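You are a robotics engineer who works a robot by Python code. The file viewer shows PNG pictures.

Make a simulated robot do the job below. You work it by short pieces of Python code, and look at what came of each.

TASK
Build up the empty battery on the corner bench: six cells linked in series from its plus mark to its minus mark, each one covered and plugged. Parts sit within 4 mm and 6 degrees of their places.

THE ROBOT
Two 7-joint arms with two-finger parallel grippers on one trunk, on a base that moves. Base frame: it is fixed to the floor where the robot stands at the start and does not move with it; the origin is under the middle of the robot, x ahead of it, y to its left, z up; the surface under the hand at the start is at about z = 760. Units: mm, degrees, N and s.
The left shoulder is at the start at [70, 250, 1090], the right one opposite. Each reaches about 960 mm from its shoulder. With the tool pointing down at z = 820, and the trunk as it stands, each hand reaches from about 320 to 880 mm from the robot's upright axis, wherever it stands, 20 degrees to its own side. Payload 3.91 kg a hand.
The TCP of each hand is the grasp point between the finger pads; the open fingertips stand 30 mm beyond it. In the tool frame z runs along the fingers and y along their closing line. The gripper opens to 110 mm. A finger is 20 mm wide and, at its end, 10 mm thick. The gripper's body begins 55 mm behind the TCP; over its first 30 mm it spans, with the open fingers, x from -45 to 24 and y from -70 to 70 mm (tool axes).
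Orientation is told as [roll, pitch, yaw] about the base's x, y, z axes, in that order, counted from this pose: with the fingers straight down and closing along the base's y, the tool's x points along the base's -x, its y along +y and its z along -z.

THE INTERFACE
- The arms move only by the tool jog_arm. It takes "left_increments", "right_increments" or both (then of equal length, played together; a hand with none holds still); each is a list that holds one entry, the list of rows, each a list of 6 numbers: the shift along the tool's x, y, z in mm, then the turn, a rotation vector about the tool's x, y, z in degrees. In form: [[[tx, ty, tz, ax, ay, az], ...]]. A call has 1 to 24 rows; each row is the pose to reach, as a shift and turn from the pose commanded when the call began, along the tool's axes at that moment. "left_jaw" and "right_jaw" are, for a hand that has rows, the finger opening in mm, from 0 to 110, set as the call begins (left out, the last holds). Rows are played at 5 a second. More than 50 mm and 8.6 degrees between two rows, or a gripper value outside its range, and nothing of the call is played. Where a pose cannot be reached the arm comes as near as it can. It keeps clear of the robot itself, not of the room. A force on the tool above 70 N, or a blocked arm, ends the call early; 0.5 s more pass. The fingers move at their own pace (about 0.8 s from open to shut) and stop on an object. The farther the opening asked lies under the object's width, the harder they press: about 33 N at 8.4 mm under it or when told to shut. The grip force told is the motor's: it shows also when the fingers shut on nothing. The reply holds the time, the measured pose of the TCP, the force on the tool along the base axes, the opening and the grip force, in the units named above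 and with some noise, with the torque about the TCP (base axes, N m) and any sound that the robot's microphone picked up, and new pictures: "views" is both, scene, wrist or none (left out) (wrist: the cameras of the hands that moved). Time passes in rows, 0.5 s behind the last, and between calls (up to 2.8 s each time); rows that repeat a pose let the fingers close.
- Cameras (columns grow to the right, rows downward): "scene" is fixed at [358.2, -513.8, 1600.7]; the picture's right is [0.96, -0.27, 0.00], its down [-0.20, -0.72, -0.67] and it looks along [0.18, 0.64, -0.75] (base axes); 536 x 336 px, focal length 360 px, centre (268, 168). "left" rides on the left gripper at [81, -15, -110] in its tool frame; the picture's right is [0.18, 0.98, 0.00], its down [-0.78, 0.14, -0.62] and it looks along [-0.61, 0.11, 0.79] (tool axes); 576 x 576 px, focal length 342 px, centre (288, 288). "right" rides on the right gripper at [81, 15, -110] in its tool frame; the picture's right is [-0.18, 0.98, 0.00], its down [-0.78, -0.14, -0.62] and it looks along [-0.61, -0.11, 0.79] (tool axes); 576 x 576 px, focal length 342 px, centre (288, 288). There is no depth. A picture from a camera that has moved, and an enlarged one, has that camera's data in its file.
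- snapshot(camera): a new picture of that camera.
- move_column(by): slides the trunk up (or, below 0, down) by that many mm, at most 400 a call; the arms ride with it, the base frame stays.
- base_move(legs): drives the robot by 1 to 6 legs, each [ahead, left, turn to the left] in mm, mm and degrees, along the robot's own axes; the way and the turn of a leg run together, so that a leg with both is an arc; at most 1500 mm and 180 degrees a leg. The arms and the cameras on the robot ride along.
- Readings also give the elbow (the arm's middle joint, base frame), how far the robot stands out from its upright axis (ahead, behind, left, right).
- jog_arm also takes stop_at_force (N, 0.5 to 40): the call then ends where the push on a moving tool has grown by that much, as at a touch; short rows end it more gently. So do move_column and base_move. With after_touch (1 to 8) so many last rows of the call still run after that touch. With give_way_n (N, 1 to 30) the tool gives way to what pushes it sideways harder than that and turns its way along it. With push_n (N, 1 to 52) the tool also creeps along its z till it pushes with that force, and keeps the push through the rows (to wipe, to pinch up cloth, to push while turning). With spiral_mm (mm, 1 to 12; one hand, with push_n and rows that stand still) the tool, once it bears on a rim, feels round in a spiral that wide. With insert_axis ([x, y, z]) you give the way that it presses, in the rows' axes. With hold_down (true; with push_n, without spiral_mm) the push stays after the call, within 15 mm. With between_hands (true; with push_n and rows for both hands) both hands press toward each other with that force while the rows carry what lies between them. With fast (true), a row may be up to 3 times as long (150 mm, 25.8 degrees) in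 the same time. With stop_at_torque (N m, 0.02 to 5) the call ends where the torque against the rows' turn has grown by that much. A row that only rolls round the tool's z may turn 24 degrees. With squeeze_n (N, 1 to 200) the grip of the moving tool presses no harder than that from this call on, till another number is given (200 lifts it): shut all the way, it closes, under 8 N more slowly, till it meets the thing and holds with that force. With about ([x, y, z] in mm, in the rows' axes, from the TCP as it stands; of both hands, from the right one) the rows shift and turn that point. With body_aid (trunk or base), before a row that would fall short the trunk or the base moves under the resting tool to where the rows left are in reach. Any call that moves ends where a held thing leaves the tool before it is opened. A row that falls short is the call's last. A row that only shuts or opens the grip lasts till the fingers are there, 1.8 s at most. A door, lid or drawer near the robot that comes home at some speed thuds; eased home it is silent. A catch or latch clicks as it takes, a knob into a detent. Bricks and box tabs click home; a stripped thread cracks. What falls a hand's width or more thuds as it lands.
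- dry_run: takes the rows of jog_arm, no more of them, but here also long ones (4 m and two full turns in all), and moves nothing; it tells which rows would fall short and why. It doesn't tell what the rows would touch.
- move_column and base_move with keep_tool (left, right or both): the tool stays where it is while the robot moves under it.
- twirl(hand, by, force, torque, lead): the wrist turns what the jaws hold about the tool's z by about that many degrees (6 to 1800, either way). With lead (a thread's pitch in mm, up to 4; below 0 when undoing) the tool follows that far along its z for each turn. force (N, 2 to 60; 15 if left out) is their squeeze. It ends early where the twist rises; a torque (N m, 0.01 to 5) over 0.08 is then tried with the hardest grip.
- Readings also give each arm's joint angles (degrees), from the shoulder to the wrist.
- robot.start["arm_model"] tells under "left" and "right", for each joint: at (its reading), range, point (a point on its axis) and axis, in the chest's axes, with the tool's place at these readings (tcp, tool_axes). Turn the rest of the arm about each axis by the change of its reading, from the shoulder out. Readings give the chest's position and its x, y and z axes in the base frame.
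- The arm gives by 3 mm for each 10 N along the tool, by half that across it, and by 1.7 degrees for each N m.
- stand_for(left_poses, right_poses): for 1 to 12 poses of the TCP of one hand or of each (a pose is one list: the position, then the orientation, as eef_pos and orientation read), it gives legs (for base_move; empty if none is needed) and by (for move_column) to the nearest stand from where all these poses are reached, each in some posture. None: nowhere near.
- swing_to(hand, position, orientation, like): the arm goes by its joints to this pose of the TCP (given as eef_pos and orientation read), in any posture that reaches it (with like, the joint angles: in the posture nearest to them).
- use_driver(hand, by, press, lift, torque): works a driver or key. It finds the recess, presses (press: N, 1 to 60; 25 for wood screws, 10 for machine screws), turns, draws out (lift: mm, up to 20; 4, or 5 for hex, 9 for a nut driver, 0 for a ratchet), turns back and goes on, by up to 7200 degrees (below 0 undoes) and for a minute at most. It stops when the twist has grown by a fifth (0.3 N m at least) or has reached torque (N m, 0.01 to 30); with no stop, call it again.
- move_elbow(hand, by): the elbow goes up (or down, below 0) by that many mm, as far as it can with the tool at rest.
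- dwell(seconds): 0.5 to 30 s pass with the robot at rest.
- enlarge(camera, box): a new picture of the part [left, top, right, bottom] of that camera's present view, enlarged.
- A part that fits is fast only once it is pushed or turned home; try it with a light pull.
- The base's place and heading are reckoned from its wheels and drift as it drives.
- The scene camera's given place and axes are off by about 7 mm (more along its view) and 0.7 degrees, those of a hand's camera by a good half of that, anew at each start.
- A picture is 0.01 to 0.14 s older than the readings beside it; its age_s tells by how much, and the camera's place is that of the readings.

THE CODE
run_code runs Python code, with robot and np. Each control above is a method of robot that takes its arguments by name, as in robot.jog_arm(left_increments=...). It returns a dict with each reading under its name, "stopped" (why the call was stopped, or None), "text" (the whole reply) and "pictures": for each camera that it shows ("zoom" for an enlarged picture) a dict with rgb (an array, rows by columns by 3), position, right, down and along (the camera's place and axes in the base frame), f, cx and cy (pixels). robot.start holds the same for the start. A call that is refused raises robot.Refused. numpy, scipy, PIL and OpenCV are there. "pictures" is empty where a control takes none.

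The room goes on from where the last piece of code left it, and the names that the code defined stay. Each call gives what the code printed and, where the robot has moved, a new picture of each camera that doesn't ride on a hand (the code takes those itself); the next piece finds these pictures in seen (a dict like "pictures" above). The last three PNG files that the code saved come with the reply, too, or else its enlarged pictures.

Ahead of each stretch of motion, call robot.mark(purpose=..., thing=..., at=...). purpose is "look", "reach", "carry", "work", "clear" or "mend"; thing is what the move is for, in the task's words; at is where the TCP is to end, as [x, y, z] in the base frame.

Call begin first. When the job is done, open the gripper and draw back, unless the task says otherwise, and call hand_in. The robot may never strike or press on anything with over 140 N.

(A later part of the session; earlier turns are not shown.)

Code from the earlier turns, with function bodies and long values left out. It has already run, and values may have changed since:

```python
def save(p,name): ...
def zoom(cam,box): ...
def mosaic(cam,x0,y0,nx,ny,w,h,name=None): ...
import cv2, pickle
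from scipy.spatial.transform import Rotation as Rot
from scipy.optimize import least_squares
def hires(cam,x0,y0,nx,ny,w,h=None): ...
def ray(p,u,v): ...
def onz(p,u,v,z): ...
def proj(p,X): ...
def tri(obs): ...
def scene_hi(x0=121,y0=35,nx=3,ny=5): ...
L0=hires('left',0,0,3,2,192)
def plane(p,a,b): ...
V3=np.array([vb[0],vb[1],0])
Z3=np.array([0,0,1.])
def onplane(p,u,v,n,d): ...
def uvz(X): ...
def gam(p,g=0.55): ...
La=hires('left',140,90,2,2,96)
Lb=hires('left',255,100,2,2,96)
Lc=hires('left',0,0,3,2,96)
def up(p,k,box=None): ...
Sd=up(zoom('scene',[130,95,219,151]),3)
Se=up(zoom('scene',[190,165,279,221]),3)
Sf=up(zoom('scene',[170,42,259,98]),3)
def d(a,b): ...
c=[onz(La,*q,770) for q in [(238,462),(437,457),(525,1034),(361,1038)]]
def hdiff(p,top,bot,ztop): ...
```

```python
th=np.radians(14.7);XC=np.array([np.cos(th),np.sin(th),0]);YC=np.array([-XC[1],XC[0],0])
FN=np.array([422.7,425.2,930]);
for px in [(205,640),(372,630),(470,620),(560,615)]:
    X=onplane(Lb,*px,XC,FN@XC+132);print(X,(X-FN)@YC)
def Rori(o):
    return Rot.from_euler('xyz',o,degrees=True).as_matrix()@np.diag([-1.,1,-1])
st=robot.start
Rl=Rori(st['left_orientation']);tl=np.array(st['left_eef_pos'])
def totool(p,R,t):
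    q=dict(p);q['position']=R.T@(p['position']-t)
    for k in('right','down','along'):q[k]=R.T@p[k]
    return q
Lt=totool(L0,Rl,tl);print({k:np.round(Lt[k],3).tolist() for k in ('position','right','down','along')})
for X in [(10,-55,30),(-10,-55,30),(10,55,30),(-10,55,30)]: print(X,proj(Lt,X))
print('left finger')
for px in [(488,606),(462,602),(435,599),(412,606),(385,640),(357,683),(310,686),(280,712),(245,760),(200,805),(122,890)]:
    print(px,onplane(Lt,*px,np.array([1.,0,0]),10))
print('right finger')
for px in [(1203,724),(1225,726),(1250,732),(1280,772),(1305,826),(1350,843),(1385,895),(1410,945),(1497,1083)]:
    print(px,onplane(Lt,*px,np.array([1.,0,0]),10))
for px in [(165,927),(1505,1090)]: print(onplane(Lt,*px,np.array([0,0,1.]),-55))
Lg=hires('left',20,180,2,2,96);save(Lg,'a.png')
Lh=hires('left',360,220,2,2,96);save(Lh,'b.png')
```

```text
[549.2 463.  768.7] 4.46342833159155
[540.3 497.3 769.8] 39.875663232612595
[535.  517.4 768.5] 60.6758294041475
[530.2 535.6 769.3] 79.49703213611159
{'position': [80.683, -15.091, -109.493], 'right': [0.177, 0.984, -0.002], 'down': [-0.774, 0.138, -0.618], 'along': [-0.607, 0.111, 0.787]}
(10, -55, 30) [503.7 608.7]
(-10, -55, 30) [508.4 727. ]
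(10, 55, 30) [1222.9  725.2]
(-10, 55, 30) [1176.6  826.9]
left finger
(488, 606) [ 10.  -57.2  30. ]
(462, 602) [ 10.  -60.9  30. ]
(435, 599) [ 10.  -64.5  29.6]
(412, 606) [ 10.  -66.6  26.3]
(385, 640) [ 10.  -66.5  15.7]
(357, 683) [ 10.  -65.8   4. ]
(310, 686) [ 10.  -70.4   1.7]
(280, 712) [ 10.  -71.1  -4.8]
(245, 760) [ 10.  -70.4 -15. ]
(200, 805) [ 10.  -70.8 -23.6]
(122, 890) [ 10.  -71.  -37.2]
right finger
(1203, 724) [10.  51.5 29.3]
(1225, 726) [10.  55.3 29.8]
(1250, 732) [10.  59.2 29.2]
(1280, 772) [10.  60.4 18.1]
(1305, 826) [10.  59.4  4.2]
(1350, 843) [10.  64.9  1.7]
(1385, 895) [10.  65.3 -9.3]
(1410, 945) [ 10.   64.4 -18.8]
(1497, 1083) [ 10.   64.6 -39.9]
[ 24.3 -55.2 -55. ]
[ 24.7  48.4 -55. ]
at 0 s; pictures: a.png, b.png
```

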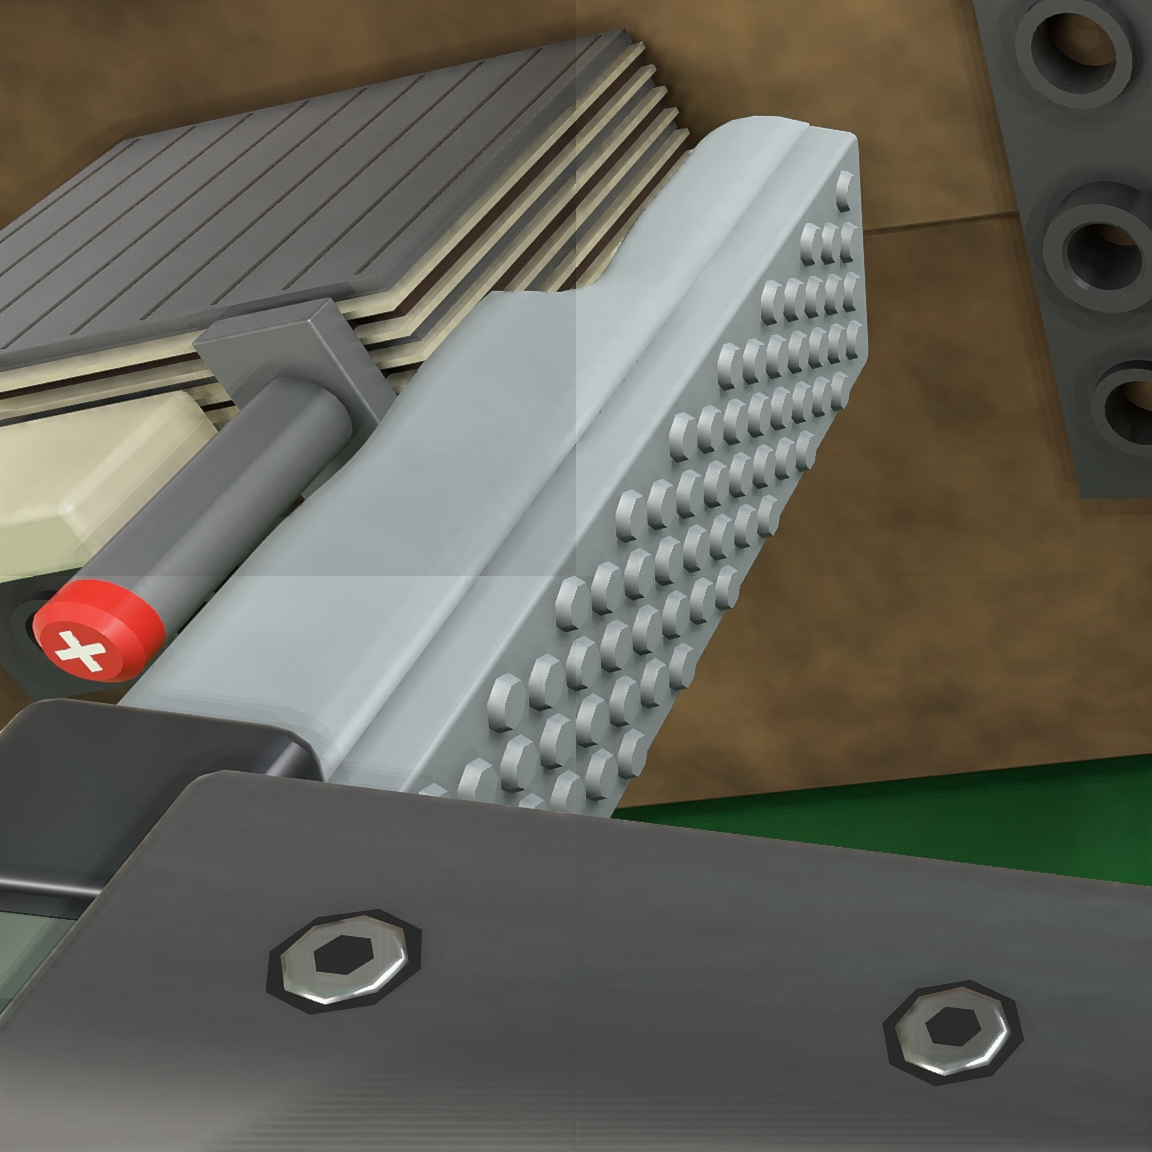

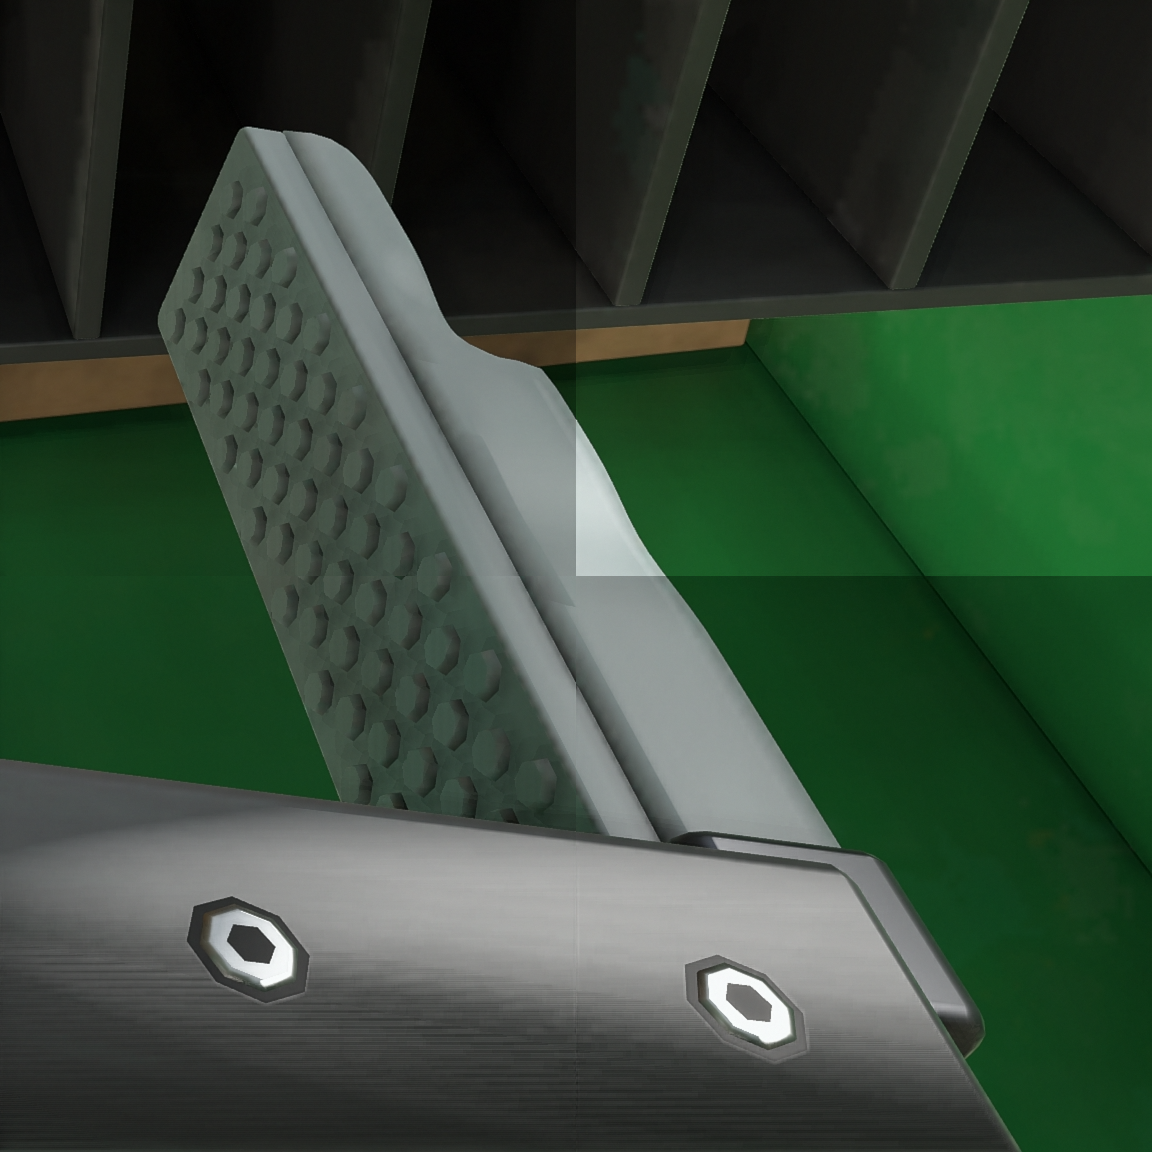

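```python
AM=robot.start['arm_model']
def fk(q,h='left'):
    m=AM[h];R=np.eye(3);t=np.zeros(3);pts=[]
    for i in range(7):
        a=np.array(m['axis'][i]);a=a/np.linalg.norm(a);p=np.array(m['point'][i])
        pts.append(R@p+t)
        Ri=Rot.from_rotvec(a*np.radians(q[i]-m['at'][i])).as_matrix()
        t=R@(p-Ri@p)+t;R=R@Ri
    return R@np.array(m['tcp'])+t,R@np.array(m['tool_axes']).T,np.array(pts)
def Rz(a): return Rot.from_euler('z',a,degrees=True).as_matrix()
def Rdown(yaw): return Rori([0,0,yaw])
m=AM['left'];Sh=np.array(m['point'][1]);El=np.array(m['point'][3]);Wr=np.array(m['point'][5])
print(d(Sh,El),d(El,Wr),d(Wr,np.array(m['tcp'])))
rng=np.array(m['range'])
def ik_sw(pos,R,chest,head,sw,q0):
    # sw: elbow swivel, 0 = down, 90 = out to the left
    Rc=Rz(head);p=Rc.T@(np.array(pos)-chest);Rt=Rc.T@R
    w=p-Rt[:,2]*190;ax=(w-Sh);L=np.linalg.norm(ax);ax/=L
    if L>780:return None
    dn=-Z3+ax*ax[2];dn/=np.linalg.norm(dn);lf=np.cross(ax,dn)
    a=(400**2-385**2+L*L)/(2*L);e=Sh+ax*a+np.sqrt(400**2-a*a)*(dn*np.cos(np.radians(sw))+lf*np.sin(np.radians(sw)))
    def f(q):
        t,Rq,pts=fk(q);return np.r_[t-p,Rot.from_matrix(Rq@Rt.T).as_rotvec()*300,0.05*(pts[3]-e)]
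    s=least_squares(f,q0,method='lm');q=s.x
    return q,Rc@fk(q)[2][3]+chest,np.abs(s.fun[:6]).max()
def slot(i,z): 
    X=FN+XC*68+YC*(4+17.7+39.4*i);X[2]=z;return X
keys={'s0hi':(slot(0,1140),15),'s5hi':(slot(5,1140),15),'s0':(slot(0,936),15),'s5':(slot(5,936),15),'A':([409,315,927],109),'A2':([409,315,927],-71),'B':([602,206,927],112),'D':([545,-94,927],107),'D2':([545,-94,927],-73),'F':([773,-65,927],17),'Fhi':([773,-65,1140],17),
 'plugfar':([207,610,795],0),'cov3':([278,470,795],107),'cov3b':([278,470,795],-73),'cov4':([387,129,795],107),'cov4b':([387,129,795],-73),'link4':([486,-184,791],28),'cov5':([629,521,795],-61),'link2':([298,329,791],-75)}
for shift,head,zc in [((56,-171),0,1290),((20,-200),0,1290)]:
    print('---',shift,head,zc)
    chest=np.array([shift[0],shift[1],zc])
    for k,(pos,yaw) in keys.items():
        out=[]
        for sw in (30,60,90):
            q0=np.array([60,40,-50,100,80,-90,30+yaw*.7])
            r=ik_sw(pos,Rdown(yaw),chest,head,sw,q0)
            if r is None: out.append('far');continue
            q,e,err=r;mg=np.minimum(q-rng[:,0],rng[:,1]-q)
            out.append('sw%d v%4.0f z%4.0f mg%4.0f(j%d) q7 %4.0f'%(sw,e@V3,e[2],mg.min(),mg.argmin()+1,q[6]))
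        print('%8s'%k,' | '.join(out))
```

```text
400.5 370.6 190.0
--- (56, -171) 0 1290
    s0hi sw30 v 305 z1071 mg -22(j6) q7    3 | sw60 v 391 z1173 mg  -1(j6) q7   17 | sw90 v 419 z1312 mg  22(j6) q7   20
    s5hi sw30 v 354 z1137 mg  -9(j6) q7  -26 | sw60 v 405 z1211 mg   5(j6) q7  -14 | sw90 v 420 z1312 mg  22(j6) q7  -11
      s0 sw30 v 257 z 981 mg  -1(j6) q7   -7 | sw60 v 357 z1074 mg-120(j1) q7   10 | sw90 v 408 z1202 mg -31(j3) q7   19
      s5 sw30 v 313 z1049 mg  10(j6) q7  -30 | sw60 v 374 z1114 mg  22(j6) q7  -18 | sw90 v 407 z1204 mg -27(j3) q7  -13
       A sw30 v 221 z 937 mg  -7(j6) q7  101 | sw60 v 350 z1045 mg  12(j6) q7  123 | sw90 v 416 z1192 mg -19(j3) q7  136
      A2 sw30 v 221 z 937 mg  -7(j6) q7  -79 | sw60 v 350 z1045 mg  12(j6) q7  -57 | sw90 v 416 z1192 mg -19(j3) q7  -44
       B sw30 v 166 z 967 mg  -2(j6) q7  123 | sw60 v 267 z1064 mg  15(j6) q7  141 | sw90 v 302 z1197 mg  21(j7) q7  151
       D sw30 v  48 z 955 mg  -4(j6) q7  157 | sw60 v 106 z1056 mg  -4(j7) q7  176 | sw90 v 103 z1196 mg -15(j7) q7  187
      D2 sw30 v  48 z 955 mg  -4(j6) q7  -23 | sw60 v 106 z1056 mg  14(j6) q7   -4 | sw90 v 103 z1196 mg  36(j6) q7    7
       F sw30 v -47 z1055 mg  13(j6) q7   45 | sw60 v  -0 z1116 mg  23(j6) q7   56 | sw90 v   9 z1200 mg  38(j6) q7   61
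     Fhi sw30 v -63 z1145 mg  -7(j6) q7   49 | sw60 v   0 z1215 mg   6(j6) q7   61 | sw90 v  25 z1312 mg  22(j6) q7   64
 plugfar sw30 v 255 z 957 mg  18(j6) q7  -62 | sw60 v 330 z1029 mg  30(j6) q7  -46 | sw90 v 394 z1129 mg  14(j1) q7  -36
    cov3 sw30 v 192 z 926 mg  13(j6) q7   63 | sw60 v 305 z1010 mg  27(j6) q7   82 | sw90 v 393 z1125 mg  -3(j3) q7   97
   cov3b sw30 v 192 z 926 mg  13(j6) q7 -117 | sw60 v 305 z1010 mg  27(j6) q7  -98 | sw90 v 393 z1125 mg  -3(j3) q7  -83
    cov4 sw30 v 204 z 930 mg  14(j6) q7  123 | sw60 v 312 z1009 mg  22(j4) q7  147 | sw90 v 341 z1117 mg   3(j7) q7  169
   cov4b sw30 v 204 z 930 mg  14(j6) q7  -57 | sw60 v 312 z1009 mg  22(j4) q7  -33 | sw90 v 341 z1117 mg  22(j4) q7  -11
   link4 sw30 v  30 z 930 mg  14(j6) q7   87 | sw60 v  43 z1012 mg  28(j6) q7  106 | sw90 v   3 z1124 mg  37(j3) q7  119
    cov5 sw30 v 208 z1046 mg  32(j6) q7  -92 | sw60 v 251 z1082 mg  37(j4) q7  -84 | sw90 v 273 z1132 mg  37(j4) q7  -80
   link2 sw30 v 148 z 924 mg  13(j6) q7 -103 | sw60 v 291 z1006 mg  26(j6) q7  -80 | sw90 v 392 z1117 mg -19(j3) q7  -61
--- (20, -200) 0 1290
    s0hi sw30 v 285 z1091 mg -18(j6) q7   -2 | sw60 v 364 z1184 mg   1(j6) q7   12 | sw90 v 390 z1312 mg -10(j3) q7   16
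    s5hi sw30 v 330 z1171 mg  -3(j6) q7  -29 | sw60 v 372 z1230 mg -82(j1) q7  -19 | sw90 v 385 z1311 mg-164(j3) q7  -16
      s0 sw30 v 244 z1001 mg   3(j6) q7   -9 | sw60 v 334 z1086 mg  17(j6) q7    6 | sw90 v 378 z1203 mg  36(j6) q7   14
      s5 sw30 v 298 z1086 mg  16(j6) q7  -33 | sw60 v 344 z1136 mg  25(j6) q7  -23 | sw90 v 369 z1205 mg  37(j6) q7  -19
       A sw30 v 211 z 945 mg  -5(j6) q7  100 | sw60 v 333 z1051 mg  13(j6) q7  120 | sw90 v 394 z1194 mg -29(j3) q7  132
      A2 sw30 v 211 z 945 mg  -5(j6) q7  -80 | sw60 v 333 z1051 mg  13(j6) q7  -60 | sw90 v 394 z1194 mg -28(j3) q7  -48
       B sw30 v 146 z 983 mg   1(j6) q7  119 | sw60 v 241 z1074 mg  17(j6) q7  135 | sw90 v 275 z1198 mg  28(j7) q7  144
       D sw30 v  35 z 962 mg  -2(j6) q7  151 | sw60 v 101 z1061 mg   2(j7) q7  170 | sw90 v 104 z1196 mg  -8(j7) q7  180
      D2 sw30 v  35 z 962 mg  -2(j6) q7  -29 | sw60 v 101 z1061 mg  15(j6) q7  -10 | sw90 v 104 z1196 mg  37(j6) q7    0
       F sw30 v -72 z1082 mg  17(j6) q7   39 | sw60 v -32 z1132 mg  26(j6) q7   48 | sw90 v -23 z1200 mg  37(j2) q7   52
     Fhi sw30 v -79 z1169 mg  -3(j6) q7   43 | sw60 v -24 z1229 mg   8(j6) q7   53 | sw90 v  -2 z1311 mg  22(j6) q7   56
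 plugfar sw30 v 260 z 972 mg  20(j6) q7  -60 | sw60 v 329 z1039 mg  31(j6) q7  -46 | sw90 v 385 z1130 mg  21(j1) q7  -37
    cov3 sw30 v 199 z 934 mg  14(j6) q7   64 | sw60 v 305 z1015 mg  28(j6) q7   82 | sw90 v 383 z1127 mg  -8(j3) q7   96
   cov3b sw30 v 199 z 934 mg  14(j6) q7 -116 | sw60 v 305 z1015 mg  28(j6) q7  -98 | sw90 v 383 z1127 mg  -8(j3) q7  -84
    cov4 sw30 v 178 z 924 mg  13(j6) q7  119 | sw60 v 290 z1006 mg  26(j6) q7  142 | sw90 v 327 z1119 mg  11(j7) q7  161
   cov4b sw30 v 178 z 924 mg  13(j6) q7  -61 | sw60 v 290 z1006 mg  26(j6) q7  -38 | sw90 v 327 z1120 mg  27(j4) q7  -19
   link4 sw30 v  19 z 933 mg  15(j6) q7   81 | sw60 v  43 z1014 mg  28(j6) q7   99 | sw90 v  12 z1124 mg  40(j3) q7  112
    cov5 far | far | far
   link2 sw30 v 155 z 921 mg  13(j6) q7 -102 | sw60 v 289 z1005 mg  26(j6) q7  -80 | sw90 v 381 z1120 mg -21(j3) q7  -63
at 0 s; pictures: none, as the robot has not moved
```

```python
LOG=[]
def show(r,h='left'):
    LOG.append(r)
    s='t=%.1f'%r['time']
    for k in ('eef_pos','orientation','force','torque','opening','gripper_force','joint angles','elbow'):
        if h+'_'+k in r: s+=' %s=%s'%(k[:6],r[h+'_'+k])
    if h+'_elbow' in r: s+=' ev=%.0f'%(np.array(r[h+'_elbow'])@V3)
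    print(s)
    if r.get('stopped'): print('STOPPED',r['stopped'])
    for l in r['text'].split('\n'):
        if not (l.startswith('left_') or l.startswith('right_') or l.startswith(('time','trunk tr','stands out','chest','robot x'))): print('  >',l)
robot.mark(purpose='reach',thing='first cell',at=[440,300,1130])
r=robot.base_move(legs=[[50,-160,0]]);print(r['text'])
if not r['stopped']:
    r=robot.move_column(by=200);print(r['text'])
cur=r
s=robot.snapshot(camera='left');print(s['text']);print(s.keys())
```

```text
time: 1.9
left_eef_pos: [495.2, 285.9, 1065.9]
left_orientation: [-0.1, 0.2, 0.1]
left_force: [0.6, -0.6, -0.4]
left_torque: [-0.01, 0.02, 0.01]
left_opening: 110.3
left_gripper_force: 0.0
left_joint angles: [88.8, 77.6, -61.0, 114.3, 102.0, -115.3, 39.3]
left_elbow: [222.5, 479.9, 1094.1]
right_eef_pos: [625.5, -118.3, 1107.7]
right_orientation: [-0.1, 0.2, 0.1]
right_force: [-0.2, 0.3, -0.6]
right_torque: [0.03, -0.03, -0.02]
right_opening: 110.1
right_gripper_force: 0.1
right_joint angles: [98.8, 7.8, -69.9, 79.9, -84.8, 112.3, -105.3]
right_elbow: [511.8, -443.9, 1158.0]
trunk travel left (down, up): [-525.0, 415.0]
robot x, y, heading: [49.5, -155.8, -0.1]
stands out: [626.0, 290.0, 715.0, 362.0]
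chest position: [52.9, -158.0, 1088.4]
chest axes: [[1.0, 0.0023, -0.0038], [-0.0023, 1.0, -0.001], [0.0038, 0.001, 1.0]]
time: 4.8
left_eef_pos: [496.1, 286.0, 1267.4]
left_orientation: [-0.1, 0.2, 0.2]
left_force: [0.8, 0.0, 0.1]
left_torque: [0.03, 0.0, -0.02]
left_opening: 110.3
left_gripper_force: 0.1
left_joint angles: [90.0, 77.5, -61.9, 114.2, 102.3, -115.4, 39.4]
left_elbow: [221.8, 479.0, 1296.7]
right_eef_pos: [627.1, -116.3, 1307.1]
right_orientation: [-0.1, 0.2, 0.1]
right_force: [0.5, -0.1, 0.1]
right_torque: [-0.01, 0.03, 0.0]
right_opening: 110.1
right_gripper_force: 0.0
right_joint angles: [99.0, 7.8, -69.9, 79.9, -84.5, 112.4, -105.3]
right_elbow: [513.6, -440.9, 1358.3]
trunk travel left (down, up): [-725.0, 215.0]
robot x, y, heading: [49.4, -155.7, 0.0]
stands out: [626.0, 290.0, 716.0, 362.0]
chest position: [54.1, -155.4, 1286.6]
chest axes: [[1.0, 0.0026, -0.004], [-0.0027, 1.0, -0.0019], [0.004, 0.0019, 1.0]]
taken
dict_keys(['stopped', 'text', 'taken', 'pictures'])
at 5 s; pictures: scene
```

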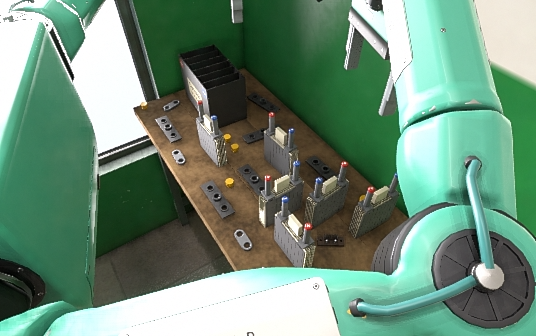

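```python
S1=hires('scene',121,35,3,4,107,67);save(S1,'a.png')
for i in range(3):
    p=robot.snapshot(camera='left')['pictures']['left'];print(p['position'],p['along'].tolist(),p['right'].tolist(),p['age_s'])
L1=hires('left',0,0,3,2,192);save(L1,'b.png')
R1=hires('right',0,0,3,2,192);save(R1,'c.png')
```

```text
[ 416.2  270.2 1375.5] [0.6023, 0.109, -0.7908] [-0.1812, 0.9835, -0.0026] 0.099
[ 416.2  270.2 1375.5] [0.6023, 0.109, -0.7908] [-0.1812, 0.9835, -0.0026] 0.099
[ 416.2  270.2 1375.5] [0.6023, 0.109, -0.7908] [-0.1812, 0.9835, -0.0026] 0.099
at 5 s; pictures: a.png, b.png, c.png
```

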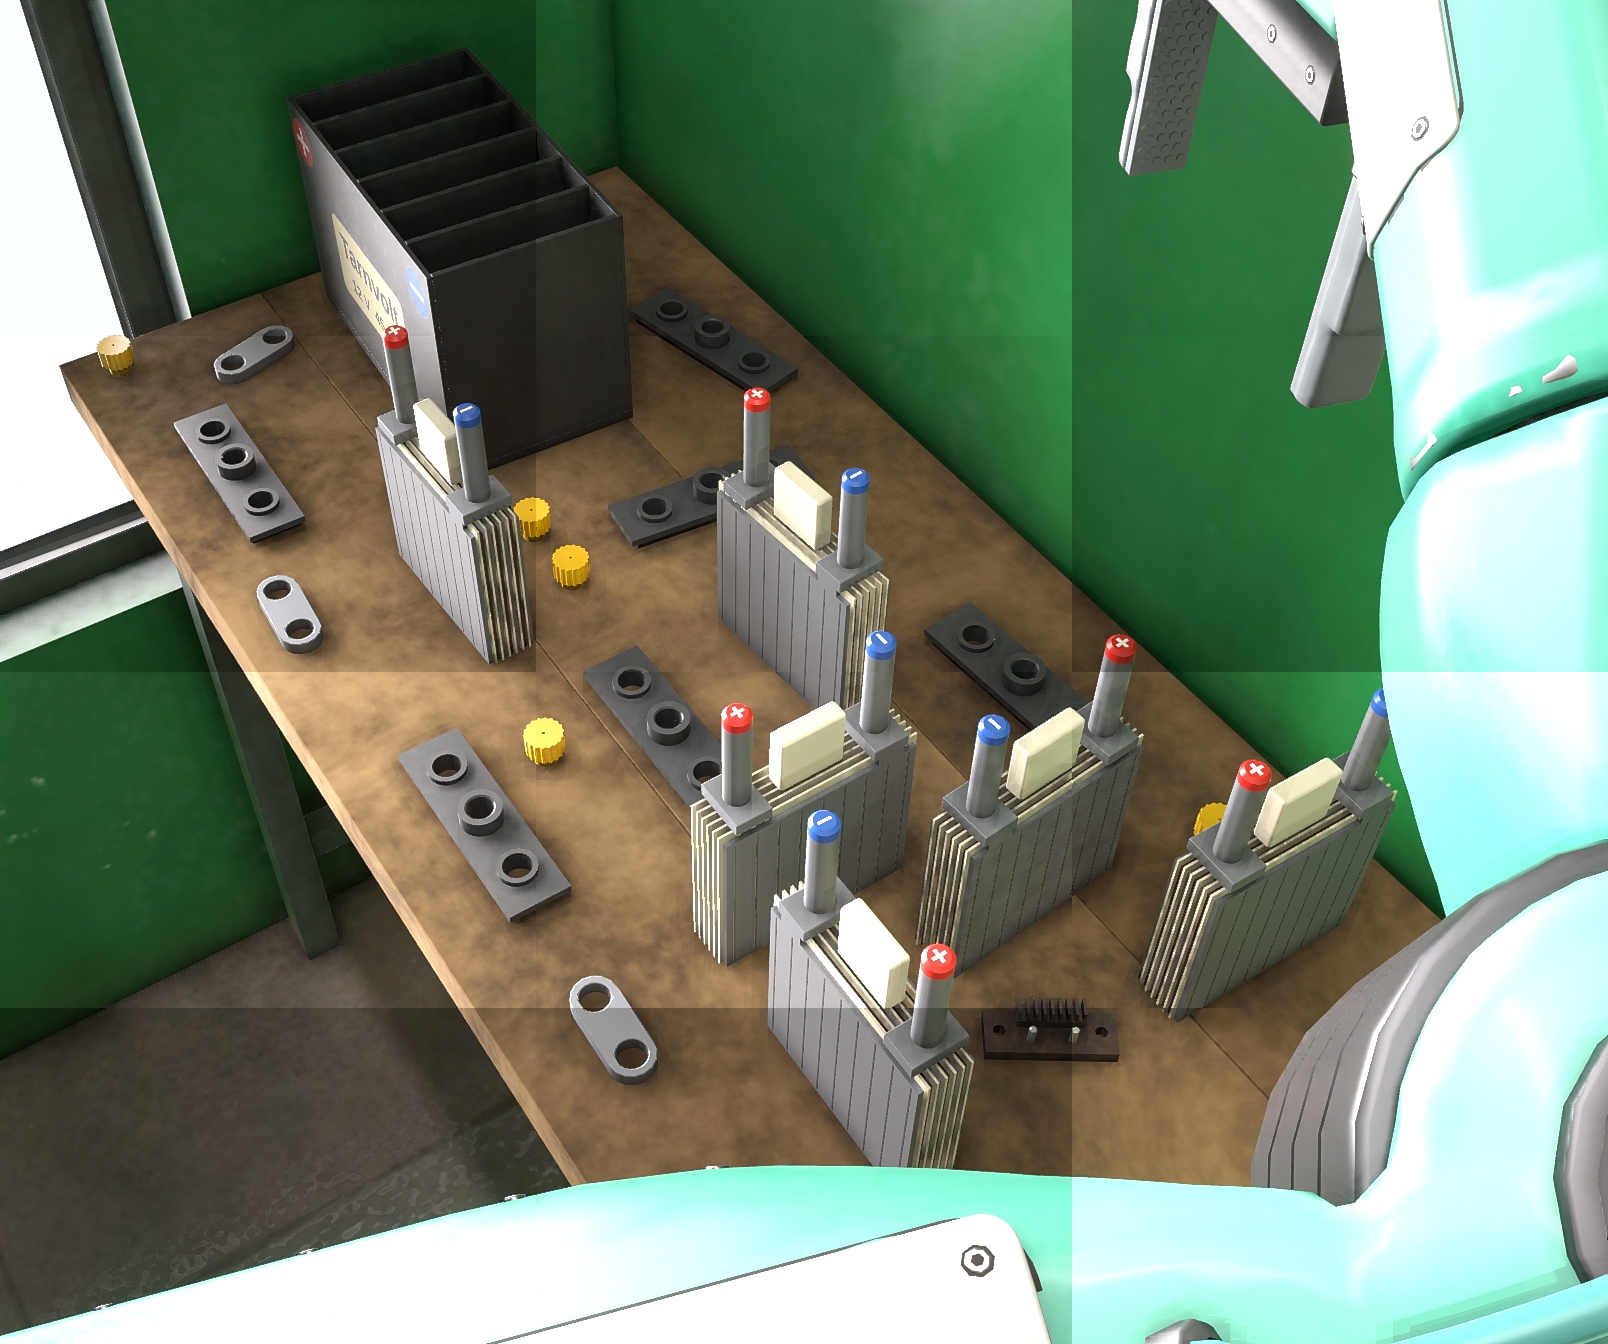

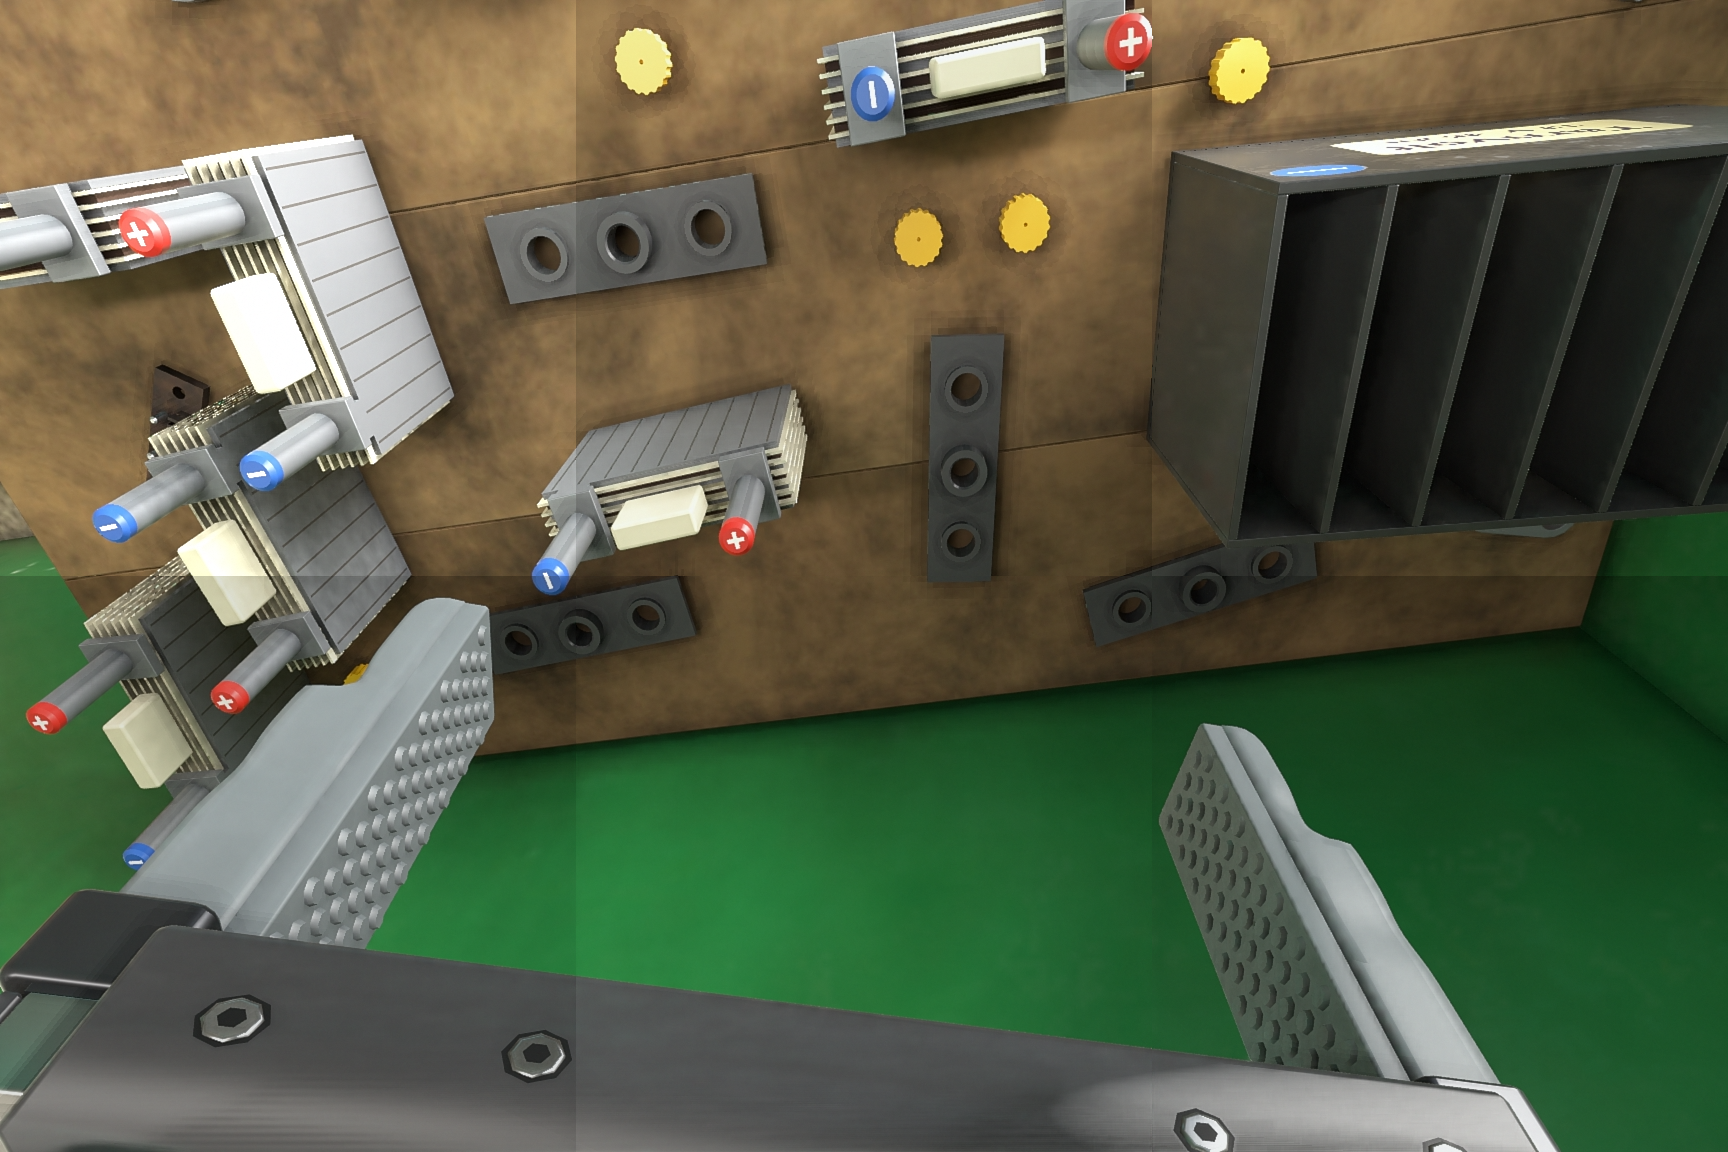

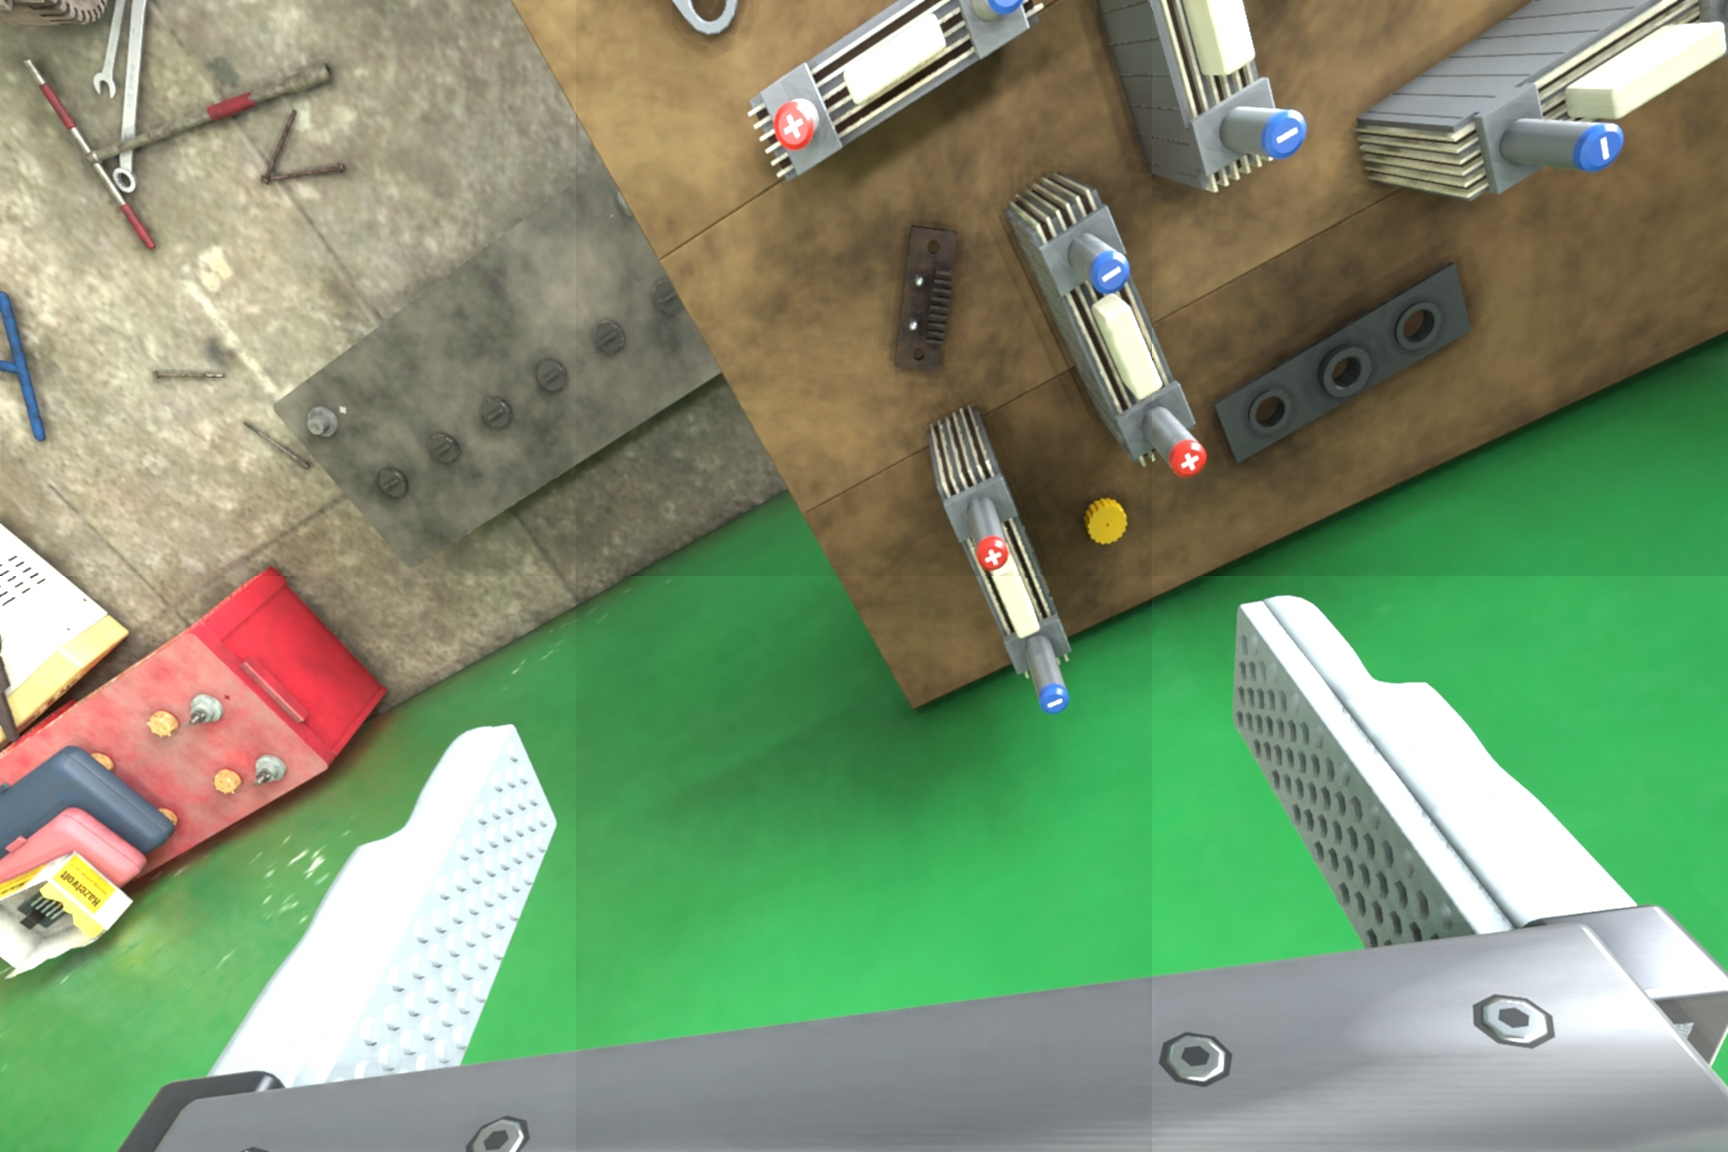

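```python
def pose(h='left',r=None):
    r=r or cur
    return np.array(r[h+'_eef_pos'],float),Rori(r[h+'_orientation'])
def curve(pts,rad=40,n=600):
    pts=[np.array(p,float) for p in pts];out=[pts[0]]
    rads=rad if hasattr(rad,'__len__') else [rad]*(len(pts)-2)
    for i in range(1,len(pts)-1):
        a,b,c=pts[i-1],pts[i],pts[i+1];la=np.linalg.norm(b-a);lc=np.linalg.norm(c-b)
        r1=min(rads[i-1],la*(1 if i==1 else .5));r2=min(rads[i-1],lc*(1 if i==len(pts)-2 else .5))
        p0=b+(a-b)/max(la,1e-6)*r1;p1=b+(c-b)/max(lc,1e-6)*r2
        for t in np.linspace(0,1,30): out.append((1-t)**2*p0+2*t*(1-t)*b+t*t*p1)
    out.append(pts[-1]);out=np.array(out)
    s=np.r_[0,np.cumsum(np.linalg.norm(np.diff(out,axis=0),axis=1))]+np.arange(len(out))*1e-9
    ss=np.linspace(0,s[-1],n)
    return np.stack([np.interp(ss,s,out[:,k]) for k in range(3)],1),ss
def plan(pts,R1,h='left',rad=40,turn=(0,0),step=42,N=None,rstep=8.0,start=None):
    """pts: waypoints after the present place; turn: mm at start / end without turning"""
    p0,R0=start or pose(h)
    P,s=curve([p0]+list(pts),rad)
    rv=Rot.from_matrix(R0.T@R1).as_rotvec();ang=np.degrees(np.linalg.norm(rv))
    L=s[-1];a,b=turn[0],max(L-turn[1],turn[0]+1e-6)
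    w=np.clip((s-a)/(b-a),0,1);w=0.7*w+0.3*(3*w*w-2*w**3)
    c=np.r_[0,np.cumsum(np.maximum(np.diff(s)/step,np.diff(w)*ang/rstep))]
    ramp=2.0
    n=N or max(2,int(np.ceil(c[-1]+ramp)))
    n=min(n,24)
    t=np.linspace(0,n,2001);ra=min(ramp,n/2)
    v=np.minimum(1,np.minimum(t/ra,(n-t)/ra));u=np.cumsum(v);u=(u-u[0])/(u[-1]-u[0])
    ci=np.interp(np.arange(1,n+1),t,u)*c[-1]
    rows=[]
    for x in ci:
        p=np.array([np.interp(x,c,P[:,k]) for k in range(3)]);ww=np.interp(x,c,w)
        rows.append([round(float(z),3) for z in np.r_[R0.T@(p-p0),np.degrees(rv*ww)]])
    A=np.vstack([np.zeros(6),rows]);D=np.diff(A,axis=0)
    assert np.linalg.norm(D[:,:3],axis=1).max()<49.9 and np.linalg.norm(D[:,3:],axis=1).max()<8.55,(np.linalg.norm(D[:,:3],axis=1).max(),np.linalg.norm(D[:,3:],axis=1).max())
    return rows
def jog(rows,jaw=None,**kw):
    global cur
    if jaw is not None: kw['left_jaw']=jaw
    r=robot.jog_arm(left_increments=[rows],**kw);cur=r;show(r);return r
VIEWS={}
def grab(name,box=(0,0,3,2,192)):
    p=hires('left',*box);p['t'],p['R']=pose();p['opening']=cur['left_opening'];VIEWS[name]=p;return p
L1['t'],L1['R']=pose();VIEWS['L1']=L1
L0['t'],L0['R']=tl,Rl
for k,px in {'A+':(1130,42,947),'A-':(872,94,947),'plug1':(1025,225,784),'plug2':(918,239,784),'plug3':(641,62,784),'FN':(1281,184,930)}.items(): print(k,onz(L1,*px))
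rl=plan([[409,315,1010]],Rdown(-70.6))
rr=plan([[420,-580,1130]],Rdown(-30),h='right')
n=max(len(rl),len(rr));print(len(rl),len(rr))
rl=plan([[409,315,1010]],Rdown(-70.6),N=n);rr=plan([[420,-580,1130]],Rdown(-30),h='right',N=n)
print(robot.dry_run(left_increments=[rl],right_increments=[rr])['text'])
```

```text
A+ [393.4 353.1 947. ]
A- [422.  272.9 947. ]
plug1 [461.2 357.5 784. ]
plug2 [476.5 307.  784. ]
plug3 [431.8 168.5 784. ]
FN [421.  423.8 930. ]
11 15
every row is in reach
at 5 s; pictures: scene
```

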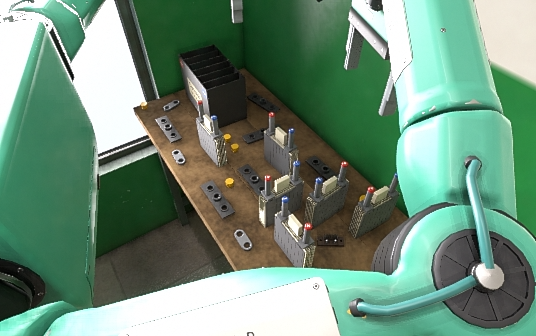

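```python
robot.mark(purpose='reach',thing='first cell',at=[408,316,926])
rl=plan([[408,316,1010]],Rdown(-70.6),N=n)
r=jog(rl,jaw=30,right_increments=[rr]);show(r,'right')
p=grab('hA');save(p,'a.png')
S2=hires('scene',121,35,3,4,107,67);save(S2,'b.png')
```

```text
t=8.9 eef_po=[407.2, 315.1, 1010.2] orient=[0.2, -0.1, -70.7] force=[0.3, 0.0, -0.4] torque=[-0.02, 0.0, 0.0] openin=29.8 grippe=0.1 joint =[62.9, 96.6, -80.7, 128.2, 81.2, -74.1, -37.7] elbow=[95.4, 490.8, 1301.9] ev=437
  > left joints allow a turn about the tool's z of: [130.0, -210.0]
  > right joints allow a turn about the tool's z of: [280.0, -60.0]
t=8.9 eef_po=[419.4, -581.8, 1132.1] orient=[0.3, 0.1, -30.2] force=[0.0, -0.5, -0.2] torque=[-0.02, 0.0, 0.0] openin=110.1 grippe=0.1 joint =[93.5, 92.2, -87.4, 132.8, -85.9, 94.3, -109.0] elbow=[125.9, -809.2, 1290.7] ev=-809
  > left joints allow a turn about the tool's z of: [130.0, -210.0]
  > right joints allow a turn about the tool's z of: [280.0, -60.0]
at 9 s; pictures: scene, a.png, b.png
```

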